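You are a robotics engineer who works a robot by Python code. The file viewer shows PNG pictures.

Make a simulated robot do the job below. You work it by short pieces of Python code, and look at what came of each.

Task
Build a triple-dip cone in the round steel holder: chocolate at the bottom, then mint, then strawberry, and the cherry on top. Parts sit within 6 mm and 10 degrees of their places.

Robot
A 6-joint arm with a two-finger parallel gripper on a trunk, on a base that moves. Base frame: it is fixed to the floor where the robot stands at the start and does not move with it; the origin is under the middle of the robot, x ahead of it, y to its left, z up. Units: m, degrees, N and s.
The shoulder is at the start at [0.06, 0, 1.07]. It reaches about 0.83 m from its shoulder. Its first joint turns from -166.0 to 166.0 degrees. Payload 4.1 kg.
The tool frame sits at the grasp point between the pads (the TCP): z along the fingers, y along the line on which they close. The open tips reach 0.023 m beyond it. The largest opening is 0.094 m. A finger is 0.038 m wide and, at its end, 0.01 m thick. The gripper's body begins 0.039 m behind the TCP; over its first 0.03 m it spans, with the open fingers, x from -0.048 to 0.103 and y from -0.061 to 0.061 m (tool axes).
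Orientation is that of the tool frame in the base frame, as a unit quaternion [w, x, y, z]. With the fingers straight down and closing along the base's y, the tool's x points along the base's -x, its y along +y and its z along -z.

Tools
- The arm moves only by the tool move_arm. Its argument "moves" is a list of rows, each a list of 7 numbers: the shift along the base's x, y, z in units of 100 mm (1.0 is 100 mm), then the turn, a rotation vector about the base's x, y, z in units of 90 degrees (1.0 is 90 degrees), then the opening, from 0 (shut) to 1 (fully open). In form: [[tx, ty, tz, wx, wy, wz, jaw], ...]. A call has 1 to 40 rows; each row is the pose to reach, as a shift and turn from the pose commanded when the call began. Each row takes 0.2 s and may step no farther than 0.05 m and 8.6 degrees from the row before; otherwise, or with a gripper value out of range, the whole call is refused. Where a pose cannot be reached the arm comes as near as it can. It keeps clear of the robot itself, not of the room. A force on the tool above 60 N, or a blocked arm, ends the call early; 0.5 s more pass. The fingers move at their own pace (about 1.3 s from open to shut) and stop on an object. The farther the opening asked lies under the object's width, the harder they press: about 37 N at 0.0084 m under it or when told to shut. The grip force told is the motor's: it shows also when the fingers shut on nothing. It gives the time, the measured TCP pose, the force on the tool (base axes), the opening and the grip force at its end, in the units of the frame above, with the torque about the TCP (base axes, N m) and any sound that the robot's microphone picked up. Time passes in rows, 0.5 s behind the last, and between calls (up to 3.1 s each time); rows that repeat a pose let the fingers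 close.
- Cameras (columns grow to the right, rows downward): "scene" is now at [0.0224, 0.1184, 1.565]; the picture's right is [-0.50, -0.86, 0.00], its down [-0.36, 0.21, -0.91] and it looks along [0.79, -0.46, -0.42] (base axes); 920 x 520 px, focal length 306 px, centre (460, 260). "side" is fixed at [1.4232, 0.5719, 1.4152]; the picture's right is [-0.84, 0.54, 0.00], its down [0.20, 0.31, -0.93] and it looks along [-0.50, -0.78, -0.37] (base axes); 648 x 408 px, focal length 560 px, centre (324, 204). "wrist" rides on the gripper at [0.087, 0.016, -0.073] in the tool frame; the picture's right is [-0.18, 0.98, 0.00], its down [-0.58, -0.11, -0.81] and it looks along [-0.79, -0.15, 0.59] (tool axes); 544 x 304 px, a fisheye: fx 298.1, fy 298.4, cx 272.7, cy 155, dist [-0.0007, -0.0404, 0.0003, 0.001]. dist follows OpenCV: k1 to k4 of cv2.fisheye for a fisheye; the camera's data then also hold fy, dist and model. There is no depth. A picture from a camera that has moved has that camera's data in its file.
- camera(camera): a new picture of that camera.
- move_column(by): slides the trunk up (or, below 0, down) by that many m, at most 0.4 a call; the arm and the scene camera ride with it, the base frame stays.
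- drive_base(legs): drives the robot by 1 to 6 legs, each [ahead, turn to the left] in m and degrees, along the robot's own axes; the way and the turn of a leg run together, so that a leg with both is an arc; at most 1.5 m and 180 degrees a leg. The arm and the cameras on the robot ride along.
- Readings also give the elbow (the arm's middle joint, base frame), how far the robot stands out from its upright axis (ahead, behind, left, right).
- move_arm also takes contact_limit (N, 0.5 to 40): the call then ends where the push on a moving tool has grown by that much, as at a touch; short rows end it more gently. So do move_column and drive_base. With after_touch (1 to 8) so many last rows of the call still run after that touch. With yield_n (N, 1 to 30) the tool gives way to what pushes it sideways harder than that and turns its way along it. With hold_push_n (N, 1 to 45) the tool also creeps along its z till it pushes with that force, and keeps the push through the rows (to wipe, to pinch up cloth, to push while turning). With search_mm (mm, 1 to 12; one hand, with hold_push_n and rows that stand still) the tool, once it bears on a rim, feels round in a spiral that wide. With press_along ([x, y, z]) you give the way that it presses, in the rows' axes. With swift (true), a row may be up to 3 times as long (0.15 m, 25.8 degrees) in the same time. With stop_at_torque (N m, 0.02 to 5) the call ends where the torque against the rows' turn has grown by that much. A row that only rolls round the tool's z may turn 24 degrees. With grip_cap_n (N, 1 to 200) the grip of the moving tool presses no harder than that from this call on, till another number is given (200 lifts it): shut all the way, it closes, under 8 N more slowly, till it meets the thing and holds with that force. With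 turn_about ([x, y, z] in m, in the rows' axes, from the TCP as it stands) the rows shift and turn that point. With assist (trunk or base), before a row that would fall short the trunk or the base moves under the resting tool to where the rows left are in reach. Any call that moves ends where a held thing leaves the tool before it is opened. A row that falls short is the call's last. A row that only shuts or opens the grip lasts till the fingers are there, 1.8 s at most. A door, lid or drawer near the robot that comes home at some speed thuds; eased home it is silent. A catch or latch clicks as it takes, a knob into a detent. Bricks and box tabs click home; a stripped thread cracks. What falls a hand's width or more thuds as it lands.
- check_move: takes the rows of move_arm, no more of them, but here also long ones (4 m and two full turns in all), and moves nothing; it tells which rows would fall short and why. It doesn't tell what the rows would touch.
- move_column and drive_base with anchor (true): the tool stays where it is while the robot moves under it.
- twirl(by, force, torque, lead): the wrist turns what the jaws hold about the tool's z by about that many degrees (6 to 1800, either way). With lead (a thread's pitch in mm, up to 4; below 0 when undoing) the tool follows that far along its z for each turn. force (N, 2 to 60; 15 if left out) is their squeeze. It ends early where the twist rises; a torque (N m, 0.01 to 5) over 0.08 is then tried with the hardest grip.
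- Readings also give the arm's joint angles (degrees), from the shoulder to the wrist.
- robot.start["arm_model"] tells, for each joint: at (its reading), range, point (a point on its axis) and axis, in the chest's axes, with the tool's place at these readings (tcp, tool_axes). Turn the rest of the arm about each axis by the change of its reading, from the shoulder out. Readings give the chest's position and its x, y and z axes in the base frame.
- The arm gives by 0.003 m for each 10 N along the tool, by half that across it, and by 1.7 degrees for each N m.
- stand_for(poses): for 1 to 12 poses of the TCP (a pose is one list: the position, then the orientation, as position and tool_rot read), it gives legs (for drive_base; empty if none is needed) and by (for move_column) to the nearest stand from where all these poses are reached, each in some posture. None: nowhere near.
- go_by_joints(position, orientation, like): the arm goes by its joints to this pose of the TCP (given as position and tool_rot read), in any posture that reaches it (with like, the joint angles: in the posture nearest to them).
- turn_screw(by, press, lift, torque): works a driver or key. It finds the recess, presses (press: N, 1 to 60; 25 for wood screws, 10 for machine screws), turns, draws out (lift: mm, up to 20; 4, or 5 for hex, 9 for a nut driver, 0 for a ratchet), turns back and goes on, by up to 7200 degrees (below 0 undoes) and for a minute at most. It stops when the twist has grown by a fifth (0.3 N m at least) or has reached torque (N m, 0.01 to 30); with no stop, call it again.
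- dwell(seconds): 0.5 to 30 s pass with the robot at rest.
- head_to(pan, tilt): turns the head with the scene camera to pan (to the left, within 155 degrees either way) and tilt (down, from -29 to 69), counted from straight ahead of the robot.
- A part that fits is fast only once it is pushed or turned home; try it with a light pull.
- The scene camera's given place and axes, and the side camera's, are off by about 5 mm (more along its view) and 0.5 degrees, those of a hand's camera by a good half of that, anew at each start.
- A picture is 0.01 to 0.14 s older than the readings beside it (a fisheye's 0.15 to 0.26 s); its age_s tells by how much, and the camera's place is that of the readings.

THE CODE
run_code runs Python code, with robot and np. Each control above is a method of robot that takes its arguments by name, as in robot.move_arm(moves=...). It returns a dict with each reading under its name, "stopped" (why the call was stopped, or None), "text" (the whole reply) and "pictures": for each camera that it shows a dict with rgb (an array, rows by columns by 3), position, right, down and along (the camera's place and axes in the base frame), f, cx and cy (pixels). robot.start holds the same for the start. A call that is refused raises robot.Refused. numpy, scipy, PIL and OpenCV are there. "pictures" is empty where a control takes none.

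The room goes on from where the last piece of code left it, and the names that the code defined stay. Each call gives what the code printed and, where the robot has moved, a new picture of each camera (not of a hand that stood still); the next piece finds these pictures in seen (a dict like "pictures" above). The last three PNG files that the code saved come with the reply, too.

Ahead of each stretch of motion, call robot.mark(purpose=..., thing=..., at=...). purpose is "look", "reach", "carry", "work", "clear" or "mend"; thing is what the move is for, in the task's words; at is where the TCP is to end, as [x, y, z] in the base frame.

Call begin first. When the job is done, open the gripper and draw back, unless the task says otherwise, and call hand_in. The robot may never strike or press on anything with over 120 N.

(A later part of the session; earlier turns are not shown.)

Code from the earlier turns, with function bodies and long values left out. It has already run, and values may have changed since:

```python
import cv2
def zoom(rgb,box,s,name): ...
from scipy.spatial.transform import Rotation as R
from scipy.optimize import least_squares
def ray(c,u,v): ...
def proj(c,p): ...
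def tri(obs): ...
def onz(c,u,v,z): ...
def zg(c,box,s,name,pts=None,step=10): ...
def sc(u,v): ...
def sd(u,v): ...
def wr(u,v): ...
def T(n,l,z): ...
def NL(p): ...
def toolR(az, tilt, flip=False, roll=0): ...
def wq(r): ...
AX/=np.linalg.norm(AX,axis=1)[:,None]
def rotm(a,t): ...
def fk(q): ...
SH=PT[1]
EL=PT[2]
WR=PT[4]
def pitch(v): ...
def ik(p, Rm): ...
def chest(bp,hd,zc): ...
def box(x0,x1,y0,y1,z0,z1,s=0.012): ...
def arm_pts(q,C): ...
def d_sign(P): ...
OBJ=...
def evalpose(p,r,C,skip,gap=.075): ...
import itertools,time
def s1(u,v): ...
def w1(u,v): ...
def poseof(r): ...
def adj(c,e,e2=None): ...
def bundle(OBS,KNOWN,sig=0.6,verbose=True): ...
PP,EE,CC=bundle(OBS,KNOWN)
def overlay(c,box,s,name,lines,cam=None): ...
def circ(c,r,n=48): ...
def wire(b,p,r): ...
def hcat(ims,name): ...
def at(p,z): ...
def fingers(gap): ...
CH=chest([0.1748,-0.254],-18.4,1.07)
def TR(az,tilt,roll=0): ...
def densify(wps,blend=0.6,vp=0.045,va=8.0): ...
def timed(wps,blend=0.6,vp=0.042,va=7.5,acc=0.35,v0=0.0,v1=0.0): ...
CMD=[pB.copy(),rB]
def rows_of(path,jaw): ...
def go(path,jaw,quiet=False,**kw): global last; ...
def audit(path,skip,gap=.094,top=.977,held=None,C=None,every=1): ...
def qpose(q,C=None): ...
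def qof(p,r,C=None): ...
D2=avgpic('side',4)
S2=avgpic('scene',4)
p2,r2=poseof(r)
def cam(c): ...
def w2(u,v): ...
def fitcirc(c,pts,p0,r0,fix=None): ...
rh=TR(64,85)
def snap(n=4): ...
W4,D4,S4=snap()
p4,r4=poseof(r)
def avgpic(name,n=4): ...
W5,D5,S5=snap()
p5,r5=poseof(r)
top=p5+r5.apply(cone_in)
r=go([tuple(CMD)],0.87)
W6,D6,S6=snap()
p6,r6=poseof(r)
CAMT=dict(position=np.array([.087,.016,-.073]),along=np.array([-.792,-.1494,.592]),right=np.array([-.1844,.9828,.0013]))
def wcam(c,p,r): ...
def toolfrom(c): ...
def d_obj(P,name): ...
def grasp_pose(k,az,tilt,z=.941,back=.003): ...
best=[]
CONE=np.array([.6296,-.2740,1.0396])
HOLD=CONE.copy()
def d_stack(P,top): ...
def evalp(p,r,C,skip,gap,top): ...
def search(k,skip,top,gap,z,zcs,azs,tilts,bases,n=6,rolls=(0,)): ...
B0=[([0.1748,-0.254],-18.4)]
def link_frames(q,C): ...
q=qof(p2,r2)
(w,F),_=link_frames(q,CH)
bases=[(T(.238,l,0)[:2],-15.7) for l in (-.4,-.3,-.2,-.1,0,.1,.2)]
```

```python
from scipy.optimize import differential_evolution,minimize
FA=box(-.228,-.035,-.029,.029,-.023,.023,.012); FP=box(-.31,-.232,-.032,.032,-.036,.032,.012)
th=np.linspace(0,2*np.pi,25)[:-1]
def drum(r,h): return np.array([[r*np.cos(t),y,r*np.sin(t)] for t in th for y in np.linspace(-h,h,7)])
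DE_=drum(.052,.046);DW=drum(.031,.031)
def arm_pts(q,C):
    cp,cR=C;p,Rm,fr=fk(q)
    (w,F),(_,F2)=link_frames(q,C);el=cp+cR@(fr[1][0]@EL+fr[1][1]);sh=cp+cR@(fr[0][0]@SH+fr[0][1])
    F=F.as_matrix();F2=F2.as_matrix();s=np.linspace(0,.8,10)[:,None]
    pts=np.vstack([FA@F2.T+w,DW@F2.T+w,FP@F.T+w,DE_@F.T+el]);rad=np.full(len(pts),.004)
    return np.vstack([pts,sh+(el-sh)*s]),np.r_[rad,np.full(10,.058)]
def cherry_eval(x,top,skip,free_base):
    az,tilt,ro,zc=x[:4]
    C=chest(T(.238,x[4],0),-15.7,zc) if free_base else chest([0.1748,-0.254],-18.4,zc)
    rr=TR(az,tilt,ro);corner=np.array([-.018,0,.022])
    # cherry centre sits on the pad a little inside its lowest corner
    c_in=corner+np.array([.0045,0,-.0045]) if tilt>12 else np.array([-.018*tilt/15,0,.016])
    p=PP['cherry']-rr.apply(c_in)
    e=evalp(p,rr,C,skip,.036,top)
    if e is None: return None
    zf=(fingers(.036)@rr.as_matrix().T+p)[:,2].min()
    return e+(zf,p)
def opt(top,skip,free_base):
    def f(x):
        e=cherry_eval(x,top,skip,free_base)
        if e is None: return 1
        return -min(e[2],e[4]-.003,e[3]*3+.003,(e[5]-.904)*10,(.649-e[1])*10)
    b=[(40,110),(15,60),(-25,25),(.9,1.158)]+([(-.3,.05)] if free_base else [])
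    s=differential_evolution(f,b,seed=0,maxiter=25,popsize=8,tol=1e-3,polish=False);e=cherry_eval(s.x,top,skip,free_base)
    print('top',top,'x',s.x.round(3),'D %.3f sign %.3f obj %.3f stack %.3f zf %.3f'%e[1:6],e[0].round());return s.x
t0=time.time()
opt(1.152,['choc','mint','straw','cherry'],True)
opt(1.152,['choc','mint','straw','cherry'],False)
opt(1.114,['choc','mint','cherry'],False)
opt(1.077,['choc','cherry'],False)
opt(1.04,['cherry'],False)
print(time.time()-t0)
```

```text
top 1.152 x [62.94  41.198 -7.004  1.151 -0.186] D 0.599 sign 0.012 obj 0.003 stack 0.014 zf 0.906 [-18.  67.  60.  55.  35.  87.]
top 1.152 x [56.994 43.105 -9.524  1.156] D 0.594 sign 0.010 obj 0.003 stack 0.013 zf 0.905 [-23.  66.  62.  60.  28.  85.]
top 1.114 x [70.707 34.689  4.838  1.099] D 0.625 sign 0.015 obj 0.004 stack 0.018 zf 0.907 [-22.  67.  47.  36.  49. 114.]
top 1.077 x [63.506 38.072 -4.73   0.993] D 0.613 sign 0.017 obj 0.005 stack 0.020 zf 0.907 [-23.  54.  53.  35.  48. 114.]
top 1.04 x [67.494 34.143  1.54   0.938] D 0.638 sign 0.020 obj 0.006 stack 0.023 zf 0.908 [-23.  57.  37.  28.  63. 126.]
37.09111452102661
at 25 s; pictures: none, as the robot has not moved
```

```python
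pgc,rgc=grasp_pose('choc',32,46)
hc=T(np.cos(np.radians(32)),np.sin(np.radians(32)),0)
prec=pgc+[0,0,.042]-hc*.012
p=CMD[0]
wps=[tuple(CMD),(p+[0,0,.062]-rh.apply([0,0,.01]),rh),(T(.78,-.085,1.105),TR(52,68)),(T(.93,-.03,1.06),TR(38,52)),(prec+[0,0,.02]-hc*.012,rgc),(prec,rgc)]
path=timed(wps,blend=.35,vp=.042,acc=.3);audit(path+[(pgc,rgc)],['choc'],gap=.082,top=1.04)
print(robot.check_move(moves=rows_of(path+[(pgc,rgc)],.87))['text'])
```

```text
0 [ 0.679 -0.096  1.033] [  7  22 136 103  79  22] sign arm 0.242 hand 0.076 | straw 0.181 | stack arm 0.118 hand 0.014 | zmin 0.989 
1 [ 0.678 -0.099  1.051] [  8  18 136 102  79  25] sign arm 0.248 hand 0.082 | straw 0.191 | stack arm 0.123 hand 0.014 | zmin 1.007 
2 [ 0.679 -0.103  1.08 ] [  9  13 136 100  78  31] sign arm 0.257 hand 0.091 | straw 0.206 | stack arm 0.132 hand 0.023 | zmin 1.036 
3 [ 0.71  -0.098  1.095] [  6  11 131 100  69  39] sign arm 0.244 hand 0.077 | straw 0.191 | stack arm 0.121 hand 0.020 | zmin 1.055 
4 [ 0.745 -0.091  1.1  ] [  3  11 125  99  59  46] sign arm 0.225 hand 0.058 | straw 0.170 | stack arm 0.113 hand 0.028 | zmin 1.065 
5 [ 0.783 -0.083  1.102] [ -1  14 118  96  49  54] sign arm 0.202 hand 0.055 | straw 0.150 | stack arm 0.111 hand 0.046 | zmin 1.073 
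6 [ 0.819 -0.071  1.093] [ -4  18 111  94  41  60] sign arm 0.175 hand 0.067 | straw 0.124 | stack arm 0.104 hand 0.062 | zmin 1.066 
7 [ 0.855 -0.058  1.083] [ -7  24 103  88  35  69] sign arm 0.149 hand 0.077 | straw 0.104 | stack arm 0.104 hand 0.078 | zmin 1.054 
8 [ 0.891 -0.044  1.072] [-9 30 93 79 29 82] sign arm 0.125 hand 0.084 | straw 0.093 | stack arm 0.110 hand 0.098 | zmin 1.043 
9 [ 0.926 -0.031  1.06 ] [-12  36  83  64  26 100] sign arm 0.107 hand 0.102 | straw 0.080 | stack arm 0.122 hand 0.119 | zmin 1.031 
10 [ 0.957 -0.016  1.041] [-13  44  72  50  25 116] sign arm 0.091 hand 0.116 | van 0.061 | stack arm 0.125 hand 0.138 | zmin 1.011 
11 [ 9.86e-01 -1.00e-03  1.02e+00] [-15  52  60  37  27 131] sign arm 0.075 hand 0.134 | van 0.042 | stack arm 0.119 hand 0.162 | zmin 0.990 
12 [1.007 0.01  1.002] [-16  59  49  29  30 141] sign arm 0.066 hand 0.153 | van 0.043 | stack arm 0.106 hand 0.182 | zmin 0.973 
13 [1.017 0.015 0.989] [-16  64  43  26  31 144] sign arm 0.065 hand 0.166 | stand 0.030 | stack arm 0.093 hand 0.191 | zmin 0.959 
14 [1.02  0.017 0.983] [-16  66  40  25  32 145] sign arm 0.065 hand 0.170 | stand 0.025 | stack arm 0.087 hand 0.194 | zmin 0.953 
15 [1.03  0.024 0.941] [-17  74  31  25  32 146] sign arm 0.067 hand 0.198 | van 0.009 | stack arm 0.045 hand 0.204 | zmin 0.911 
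every row is in reach
at 25 s; pictures: scene, wrist, side
```

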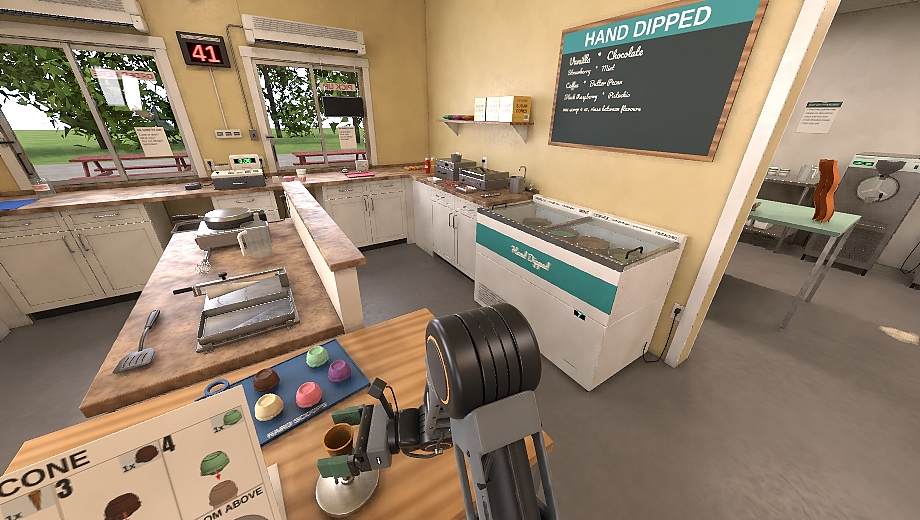

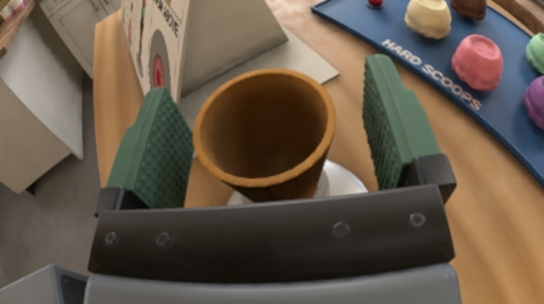

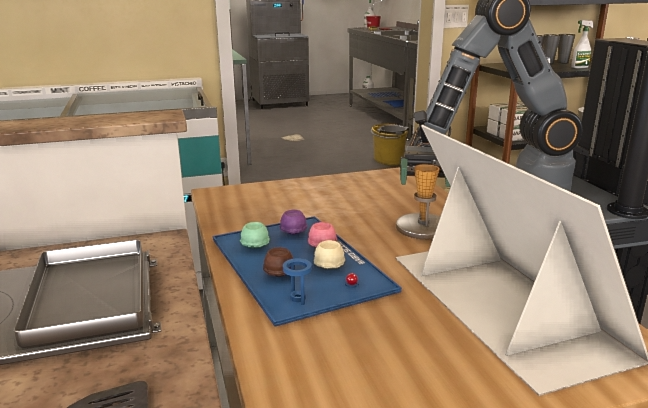

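```python
wps=[tuple(CMD),(p+[0,0,.075]-rh.apply([0,0,.008]),rh),(T(.78,-.088,1.11),TR(52,68)),(T(.93,-.03,1.06),TR(38,52)),(prec+[0,0,.02]-hc*.012,rgc),(prec,rgc)]
path=timed(wps,blend=.35,vp=.042,acc=.3)
robot.mark(purpose="reach",thing="chocolate scoop",at=list(map(float,pgc)))
r=go(path,.87)
W7,D7,S7=snap();p7,r7=poseof(r);print(toolfrom(W7)[0],p7,CMD[0])
def scoopL(c): return [circ(c,.0175),circ(c-[0,0,.022],.028),circ(c-[0,0,.033],.030)]
overlay(W7,(0,0,544,304),2.5,'a.png',scoopL(PP['choc'])+scoopL(PP['mint'])+scoopL(PP['van'])+[circ(OBJ['stand'],.024)],cam(W7))
zg(W7,(200,70,360,210),7,'b.png')
```

```text
t: 28.6
position: [0.9855, -0.2589, 0.9817]
tool_rot: [-0.059, 0.911, 0.13, 0.387]
wrist_force: [-0.1, 0.7, 0.5]
torque: [-0.03, 0.02, -0.02]
finger_gap: 0.0821
grasp_force: 0.1
joint angles: [-16.2, 65.5, 0.0, 41.0, 26.3, 31.7, 144.4]
elbow: [0.5325, -0.287, 1.1672]
joints allow a turn about the tool's z of: [20.0, -310.0]
trunk travel left (down, up): [-0.5, 0.09]
robot x, y, heading: [0.1733, -0.2514, -18.5]
stands out: [0.825, 0.257, 0.309, 0.268]
chest position: [0.1758, -0.2553, 1.0687]
chest axes: [[0.9495, -0.3137, -0.0001], [0.3137, 0.9495, -0.0001], [0.0001, 0.0, 1.0]]
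head pan, tilt: [-30.2, 24.7]
err mm [-1.1  0.6 -1.3] deg [0.4  0.03 0.11]
[ 0.98669004 -0.25953157  0.98211815] [ 0.9855 -0.2589  0.9817] [ 0.98660581 -0.25945393  0.983     ]
at 29 s; pictures: scene, wrist, side, a.png, b.png
```

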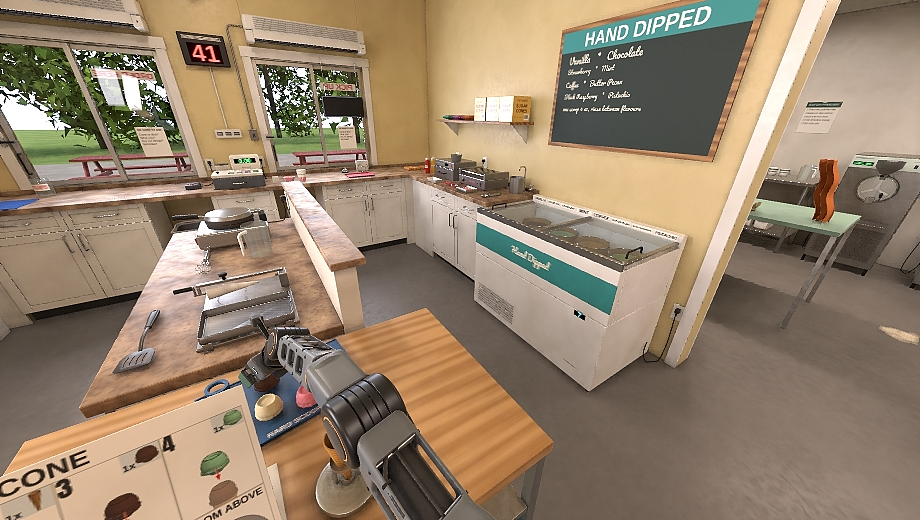

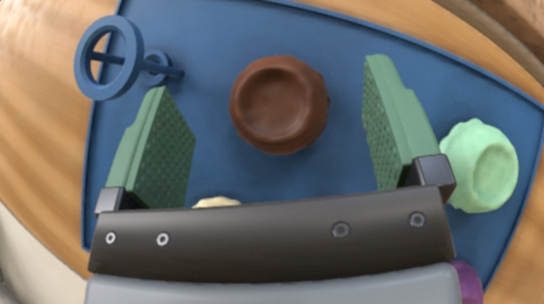

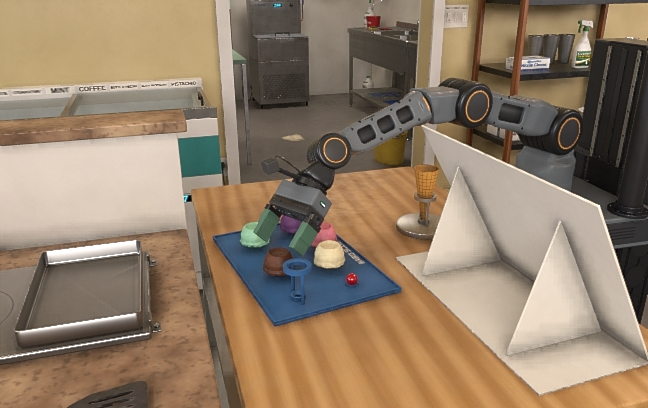

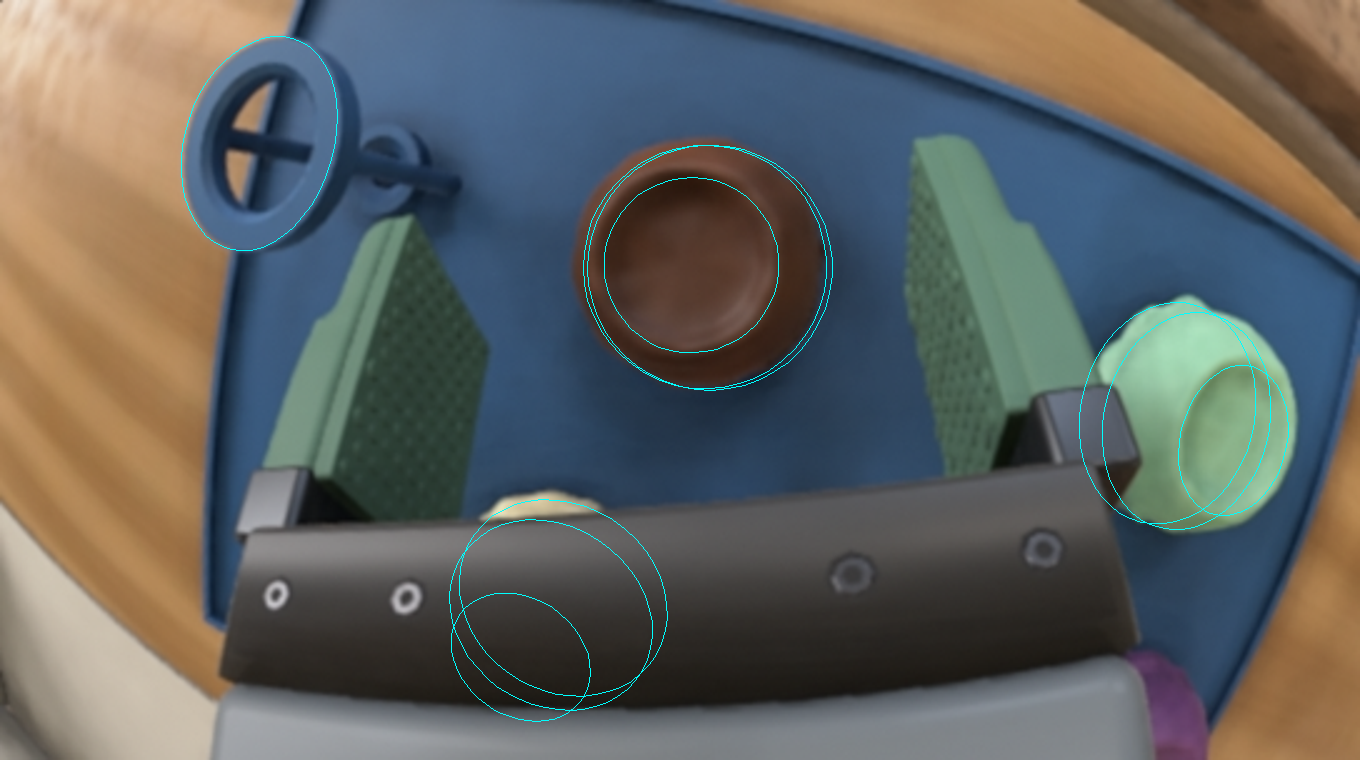

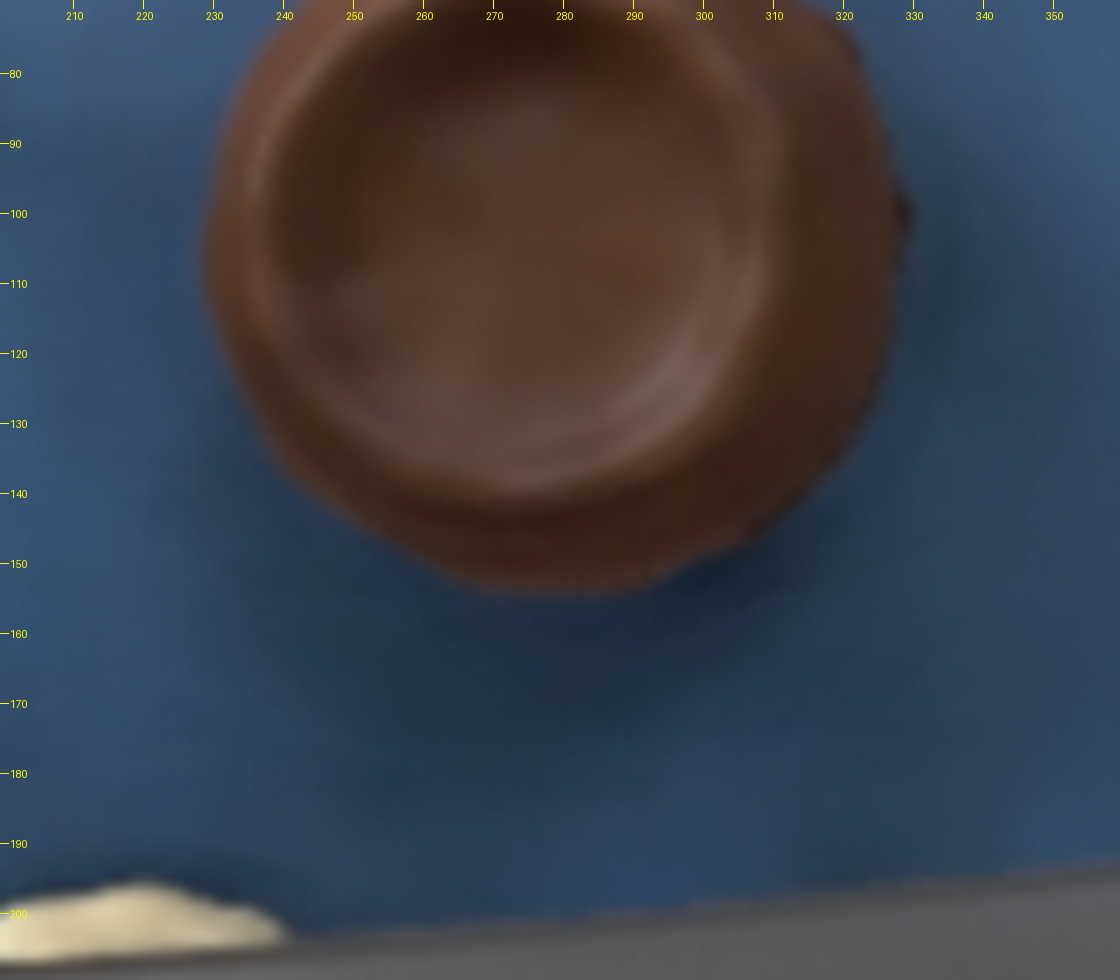

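```python
EE['wrist'][0]+=.0009
def best_tool(c,r):
    pa,ra=toolfrom(c);pb,rb=poseof(r)
    return (pa+pb)/2,R.concatenate([ra,rb]).mean()
def wc(c,pose): return adj(wcam(c,*pose),EE['wrist'])
def edge_pts(c,cen,r0,r1,angs=np.arange(0,360,6)):
    im=cv2.GaussianBlur(c['rgb'].astype(np.float32),(0,0),.7);out=[]
    from scipy.ndimage import map_coordinates
    rr=np.arange(r0,r1,.25)
    for a in np.radians(angs):
        u=cen[0]+rr*np.cos(a);v=cen[1]+rr*np.sin(a)
        pr=np.stack([map_coordinates(im[...,k],[v,u],order=1) for k in range(3)],1)
        ch=pr/(pr.sum(1,keepdims=True)+20)
        gr=np.linalg.norm(np.gradient(ch,axis=0),axis=1);i=gr.argmax();out.append((u[i],v[i]))
    return np.array(out)
def fit_sphere(cm,pts,p0,rad=None,fixz=True):
    rs=[ray(cm,u,v) for u,v in pts];o=rs[0][0];Dn=np.array([d for _,d in rs])
    def res(x):
        c=np.array([x[0],x[1],p0[2]]) if fixz else np.array([x[0],x[1],x[2]]);r_=x[2] if fixz else rad
        return (np.linalg.norm(np.cross(Dn,c-o),axis=1)-r_)*1000
    s=least_squares(res,[p0[0],p0[1],.028 if fixz else p0[2]],loss='soft_l1',f_scale=.5,x_scale=.001);return s.x,np.std(s.fun)
T7=best_tool(W7,r);c7=wc(W7,T7)
pts=edge_pts(W7,(279,105),42,58)
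x,e=fit_sphere(c7,pts,at(PP['choc'],.927));print(x,e,PP['choc'])
PP['choc']=np.array([x[0],x[1],.949]);OBJ['choc']=PP['choc']
ptsm=edge_pts(W7,(479,166),30,55,np.arange(-80,95,6));xm,e=fit_sphere(c7,ptsm,at(PP['mint'],.927));print(xm,e,PP['mint'])
overlay(W7,(200,40,360,180),6,'a.png',scoopL(PP['choc']),c7)
pgc,rgc=grasp_pose('choc',32,46)
off=T7[0]-CMD[0];print('tool offset',off*1000)
pg=pgc-off*np.array([1,1,1])
path=timed([tuple(CMD),(pg+[0,0,.015],rgc),(pg,rgc)],blend=.3,vp=.016,acc=.4);audit(path,['choc'],gap=.082,top=1.04)
```

```text
[ 1.00133704 -0.25472154  0.02814496] 0.3798962880733397 [ 1.00100289 -0.25524393  0.9490745 ]
[ 0.98734599 -0.38753817  0.02834307] 1.9031258315147803 [ 0.98679895 -0.38458321  0.94911896]
tool offset [-0.51079073  0.2381508  -1.0909257 ]
0 [1.021 0.018 0.981] [-16  66  40  25  32 145] sign arm 0.065 hand 0.172 | stand 0.023 | stack arm 0.084 hand 0.195 | zmin 0.951 
1 [1.024 0.02  0.974] [-17  68  38  25  32 146] sign arm 0.065 hand 0.177 | stand 0.020 | stack arm 0.076 hand 0.197 | zmin 0.945 
2 [1.028 0.022 0.963] [-17  71  33  24  33 147] sign arm 0.065 hand 0.186 | stand 0.017 | stack arm 0.060 hand 0.202 | zmin 0.934 
3 [1.031 0.024 0.952] [-17  74  31  24  33 147] sign arm 0.066 hand 0.193 | van 0.014 | stack arm 0.047 hand 0.205 | zmin 0.922 
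4 [1.031 0.024 0.945] [-17  74  30  24  33 147] sign arm 0.067 hand 0.197 | van 0.011 | stack arm 0.044 hand 0.205 | zmin 0.915 
5 [1.031 0.024 0.942] [-17  75  30  24  33 147] sign arm 0.067 hand 0.198 | van 0.010 | stack arm 0.043 hand 0.205 | zmin 0.912
at 29 s; pictures: a.png
```

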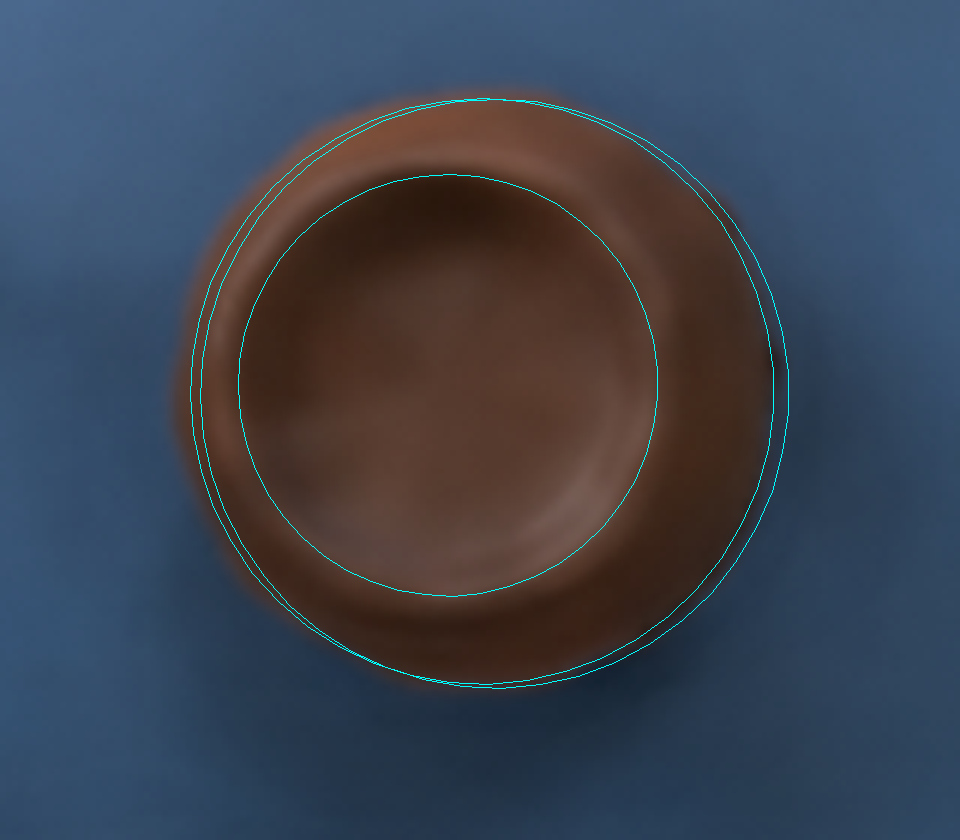

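```python
r=go(path+[(pg,rgc)],[.87]*(len(path)-2)+[.84,.8,0],grip_cap_n=10)
W8,D8,S8=snap();T8=best_tool(W8,r);c8=wc(W8,T8);print(T8[0],CMD[0])
overlay(W8,(150,40,400,230),5,'a.png',scoopL(PP['choc']),c8)
overlay(D8,(230,170,370,310),8,'b.png',scoopL(PP['choc'])[1:],cam(D8))
```

```text
t: 31.8
position: [0.9982, -0.2567, 0.9428]
tool_rot: [-0.056, 0.911, 0.132, 0.387]
wrist_force: [-0.6, 0.1, 0.7]
torque: [-0.04, -0.02, -0.01]
finger_gap: 0.0572
grasp_force: 7.0
joint angles: [-16.5, 74.4, 0.0, 30.8, 24.7, 32.6, 146.0]
elbow: [0.5403, -0.2822, 1.1201]
joints allow a turn about the tool's z of: [20.0, -310.0]
trunk travel left (down, up): [-0.5, 0.09]
robot x, y, heading: [0.1733, -0.2514, -18.5]
stands out: [0.829, 0.257, 0.305, 0.268]
chest position: [0.1757, -0.2552, 1.0687]
chest axes: [[0.9495, -0.3138, 0.0], [0.3138, 0.9495, -0.0001], [0.0, 0.0001, 1.0]]
head pan, tilt: [-30.2, 24.7]
err mm [-0.8 -0.9  0.7] deg [ 0.   -0.03  0.19]
[ 0.99910198 -0.25670748  0.94293987] [ 0.99896842 -0.25580169  0.94209093]
at 32 s; pictures: scene, wrist, side, a.png, b.png
```

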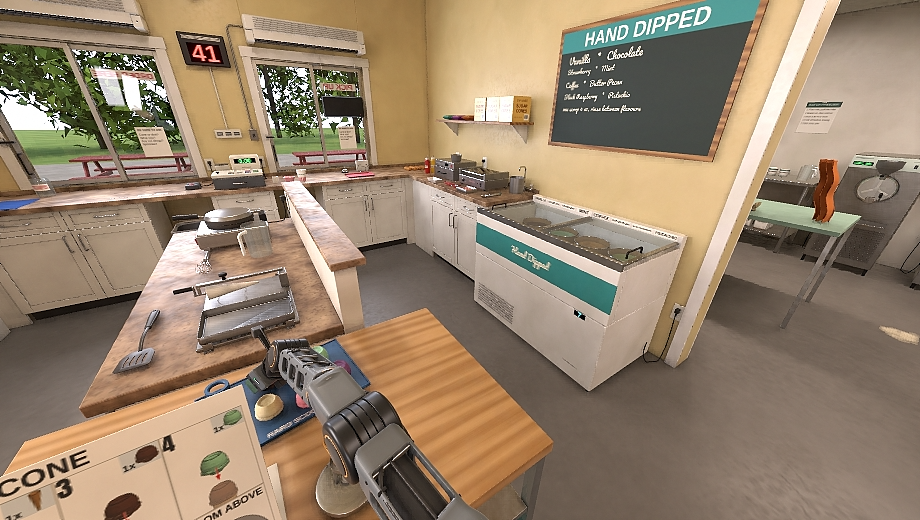

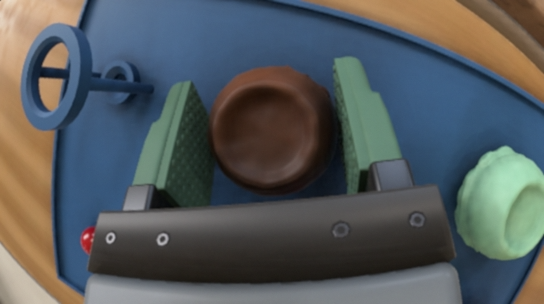

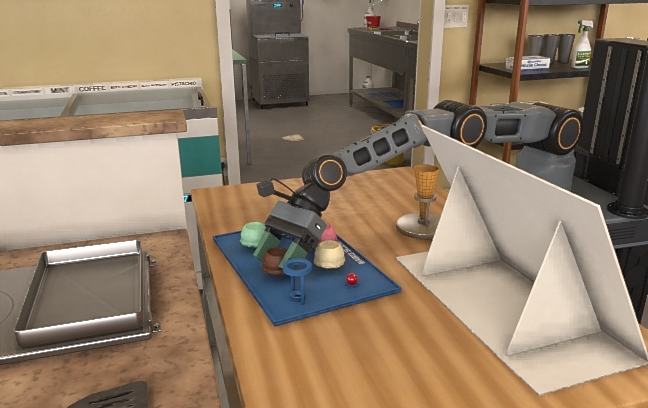

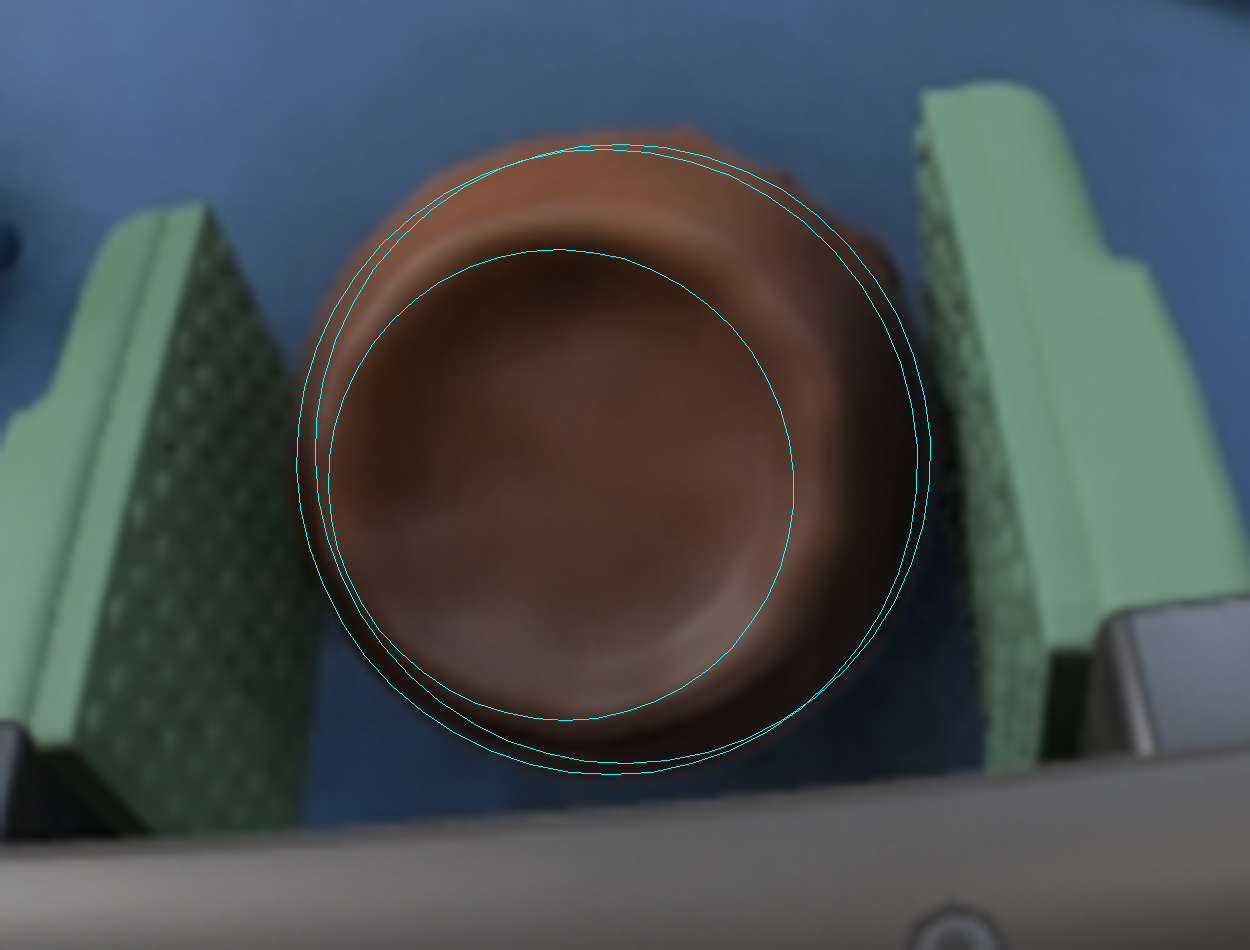

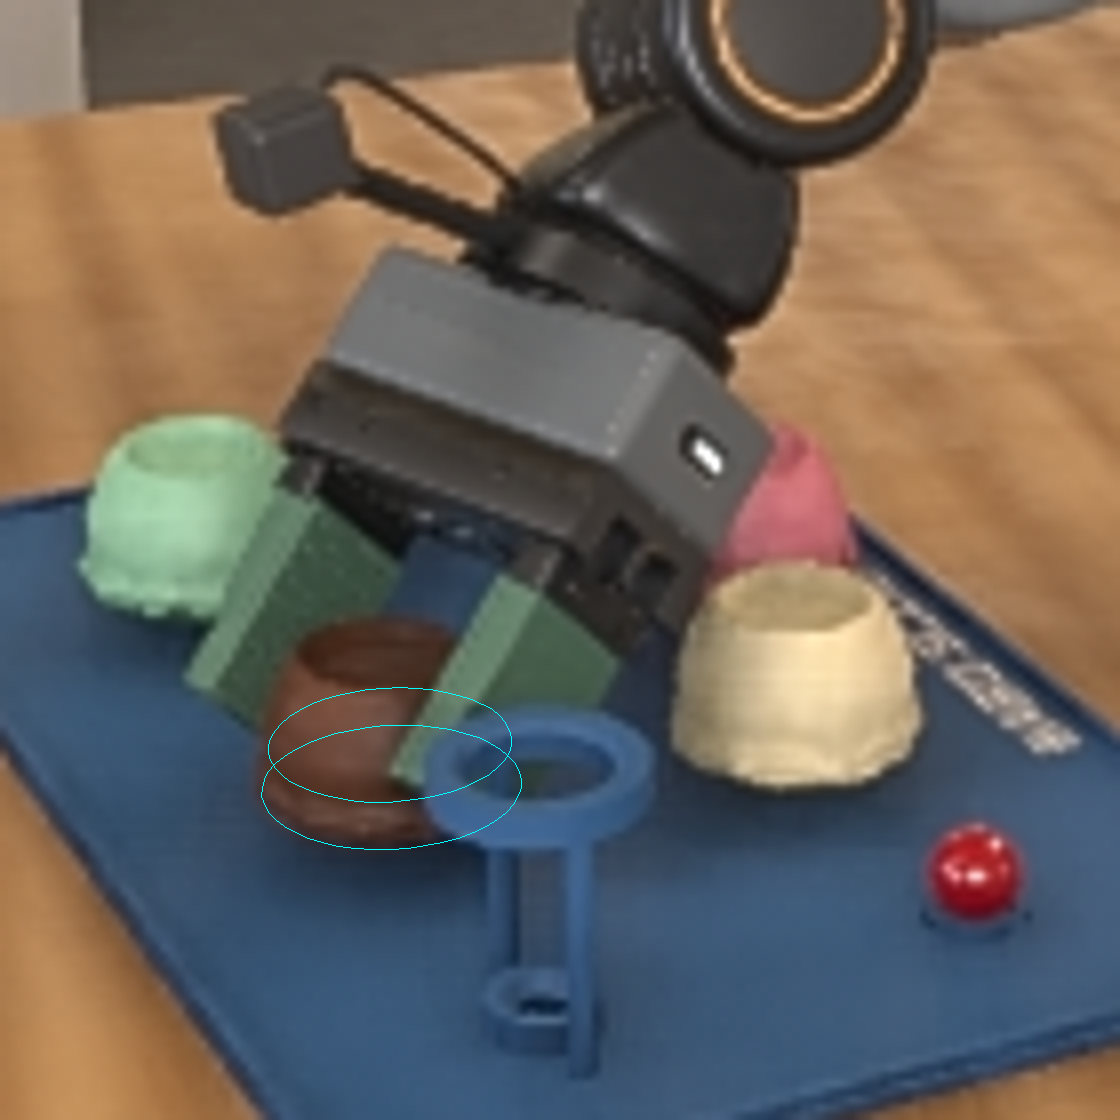

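```python
def inhand(Wp,pose,z=None,cen=(275,130),angs=np.r_[np.arange(40,141,5),np.arange(215,325,5)],r0=54,r1=74):
    cm=wc(Wp,pose);pts=edge_pts(Wp,cen,r0,r1,angs)
    x,e=fit_sphere(cm,pts,np.r_[pose[0][:2],z]);c=np.r_[x[:2],z]
    return pose[1].inv().apply(c-pose[0]),x[2],e,c,pts
cin,rad,e,cw,pts=inhand(W8,T8,.927);print(cin,rad,e,cw)
def scoop_pts(c): return np.vstack([circ(c+[0,0,.022],.018,12),circ(c,.0285,16),circ(c-[0,0,.013],.031,16),circ(c-[0,0,.024],.016,12)])
held=T8[1].inv().apply(scoop_pts(cw)-T8[0])
rp=TR(60,46)
php=at(CONE,1.04+.024+.013)-rp.apply(cin)
p=CMD[0]
wps=[tuple(CMD),(p+[0,0,.06]-hc*.008,rgc),(T(.92,-.04,1.09),TR(42,46)),(T(.78,-.09,1.125),TR(54,46)),(at(php,1.122),rp),(php,rp)]
path=timed(wps,blend=.4,vp=.038,acc=.25);audit(path,['choc'],gap=.057,top=1.04,held=held)
ck=robot.check_move(moves=rows_of(path+[(php-[0,0,.035],rp)],0))['text'];print(ck)
```

```text
[-0.00892343  0.00075684  0.01371001] 0.028322472985069423 0.73845056052469 [ 1.00284287 -0.25640525  0.927     ]
0 [1.03  0.024 0.948] [-17  74  31  24  33 147] sign arm 0.067 hand 0.195 | van 0.012 | stack arm 0.047 hand 0.205 | zmin 0.908 
1 [1.029 0.023 0.962] [-17  72  33  24  33 147] sign arm 0.066 hand 0.187 | van 0.018 | stack arm 0.058 hand 0.203 | zmin 0.922 
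2 [1.026 0.021 0.985] [-17  68  35  24  34 147] sign arm 0.064 hand 0.174 | stand 0.032 | stack arm 0.075 hand 0.200 | zmin 0.945 
3 [1.012 0.013 1.012] [-16  61  45  27  33 143] sign arm 0.066 hand 0.153 | van 0.047 | stack arm 0.110 hand 0.190 | zmin 0.972 
4 [ 0.986 -0.002  1.034] [-15  52  57  33  32 134] sign arm 0.079 hand 0.132 | van 0.051 | stack arm 0.132 hand 0.171 | zmin 0.994 
5 [ 0.961 -0.017  1.056] [-13  45  66  38  32 126] sign arm 0.097 hand 0.119 | van 0.066 | stack arm 0.147 hand 0.159 | zmin 1.016 
6 [ 0.935 -0.031  1.077] [-12  38  74  42  34 120] sign arm 0.113 hand 0.107 | straw 0.087 | stack arm 0.161 hand 0.153 | zmin 1.037 
7 [ 0.905 -0.045  1.093] [-10  32  81  46  36 114] sign arm 0.124 hand 0.094 | straw 0.103 | stack arm 0.162 hand 0.140 | zmin 1.053 
8 [ 0.872 -0.057  1.102] [ -9  26  89  50  38 107] sign arm 0.135 hand 0.081 | straw 0.112 | stack arm 0.159 hand 0.120 | zmin 1.062 
9 [ 0.838 -0.069  1.111] [ -7  20  96  52  40 101] sign arm 0.152 hand 0.068 | straw 0.128 | stack arm 0.161 hand 0.100 | zmin 1.071 
10 [ 0.804 -0.081  1.119] [ -5  14 103  53  43  96] sign arm 0.172 hand 0.071 | straw 0.153 | stack arm 0.168 hand 0.086 | zmin 1.079 
11 [ 0.769 -0.09   1.124] [ -4   9 109  54  45  92] sign arm 0.191 hand 0.064 | straw 0.178 | stack arm 0.174 hand 0.065 | zmin 1.084 
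12 [ 0.732 -0.093  1.124] [ -3   3 116  56  47  89] sign arm 0.205 hand 0.065 | straw 0.202 | stack arm 0.177 hand 0.045 | zmin 1.084 
13 [ 0.7   -0.095  1.122] [ -2  -2 122  56  48  86] sign arm 0.220 hand 0.078 | straw 0.224 | stack arm 0.182 hand 0.042 | zmin 1.082 
14 [ 0.681 -0.096  1.112] [ -2  -4 126  57  48  83] sign arm 0.227 hand 0.083 | straw 0.234 | stack arm 0.178 hand 0.032 | zmin 1.072 
15 [ 0.678 -0.096  1.098] [ -2  -3 128  59  47  79] sign arm 0.224 hand 0.082 | straw 0.228 | stack arm 0.168 hand 0.018 | zmin 1.058 
16 [ 0.678 -0.096  1.093] [ -2  -2 128  60  47  78] sign arm 0.223 hand 0.081 | straw 0.225 | stack arm 0.164 hand 0.013 | zmin 1.053 
every row is in reach
at 32 s; pictures: scene, wrist, side
```

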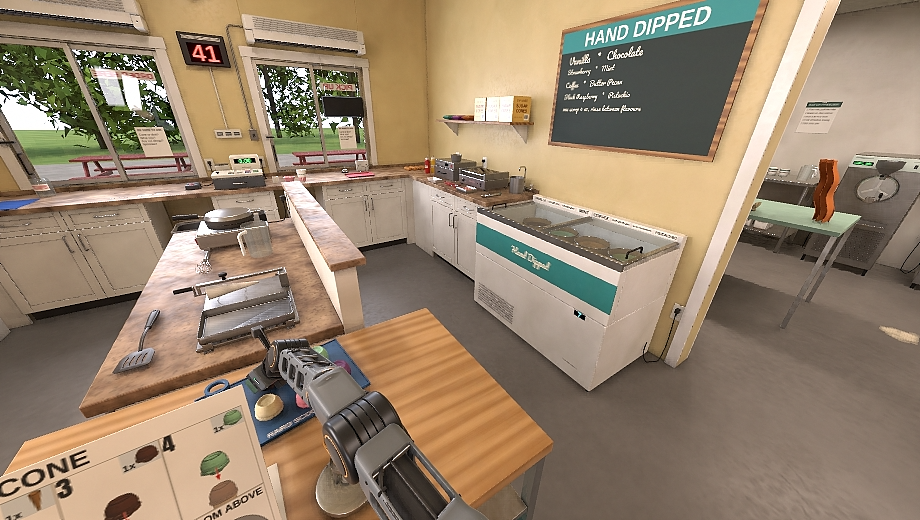

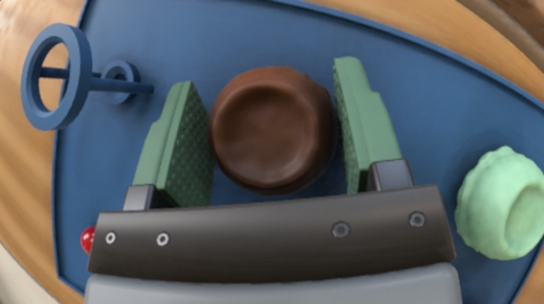

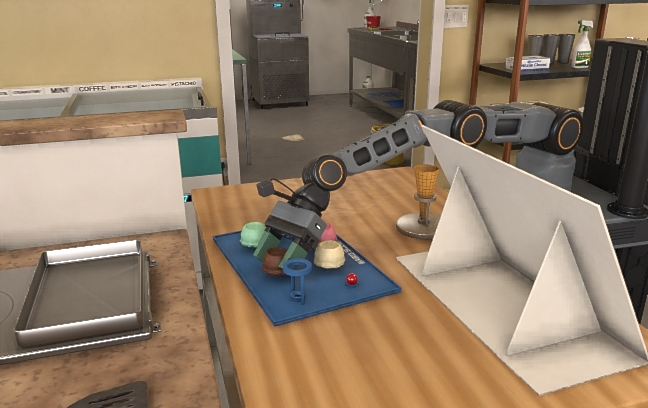

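```python
robot.mark(purpose="carry",thing="chocolate scoop",at=list(map(float,php-[0,0,.022])))
r=go(path,0)
W9,D9,S9=snap();T9=best_tool(W9,r);c9=wc(W9,T9);print(T9[0],CMD[0])
cnow=T9[0]+T9[1].apply(cin);print(cnow,CONE)
L=scoopL(cnow+[0,0,.022])+[circ(CONE,.0262)]
overlay(W9,(150,40,400,230),5,'a.png',L,c9)
hcat([overlay(D9,(390,120,460,230),9,None,L,cam(D9)),overlay(S9,(295,385,385,495),9,None,L,cam(S9))],'b.png')
hcat([overlay(D9,(390,120,460,230),9,None,[],cam(D9)),overlay(S9,(295,385,385,495),9,None,[],cam(S9))],'c.png')
```

```text
t: 35.6
position: [0.6266, -0.2753, 1.0934]
tool_rot: [-0.149, 0.853, 0.345, 0.362]
wrist_force: [0.6, 0.1, -0.6]
torque: [-0.03, -0.04, 0.0]
finger_gap: 0.0572
grasp_force: 6.8
joint angles: [-1.7, -2.7, 0.0, 128.3, 60.2, 46.6, 78.8]
elbow: [0.2549, -0.28, 1.3869]
joints allow a turn about the tool's z of: [90.0, -250.0]
trunk travel left (down, up): [-0.5, 0.09]
robot x, y, heading: [0.1733, -0.2514, -18.5]
stands out: [0.483, 0.257, 0.268, 0.268]
chest position: [0.1758, -0.2552, 1.0687]
chest axes: [[0.9495, -0.3137, -0.0001], [0.3137, 0.9495, -0.0001], [0.0002, 0.0001, 1.0]]
head pan, tilt: [-30.2, 24.7]
err mm [0.2 0.7 0.5] deg [ 0.25  0.11 -0.15]
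[ 0.6269104  -0.27466215  1.09398363] [ 0.62644952 -0.27601692  1.09294275]
[ 0.63003297 -0.27258766  1.07804278] [ 0.6296 -0.274   1.0396]
at 36 s; pictures: scene, wrist, side, a.png, b.png, c.png
```

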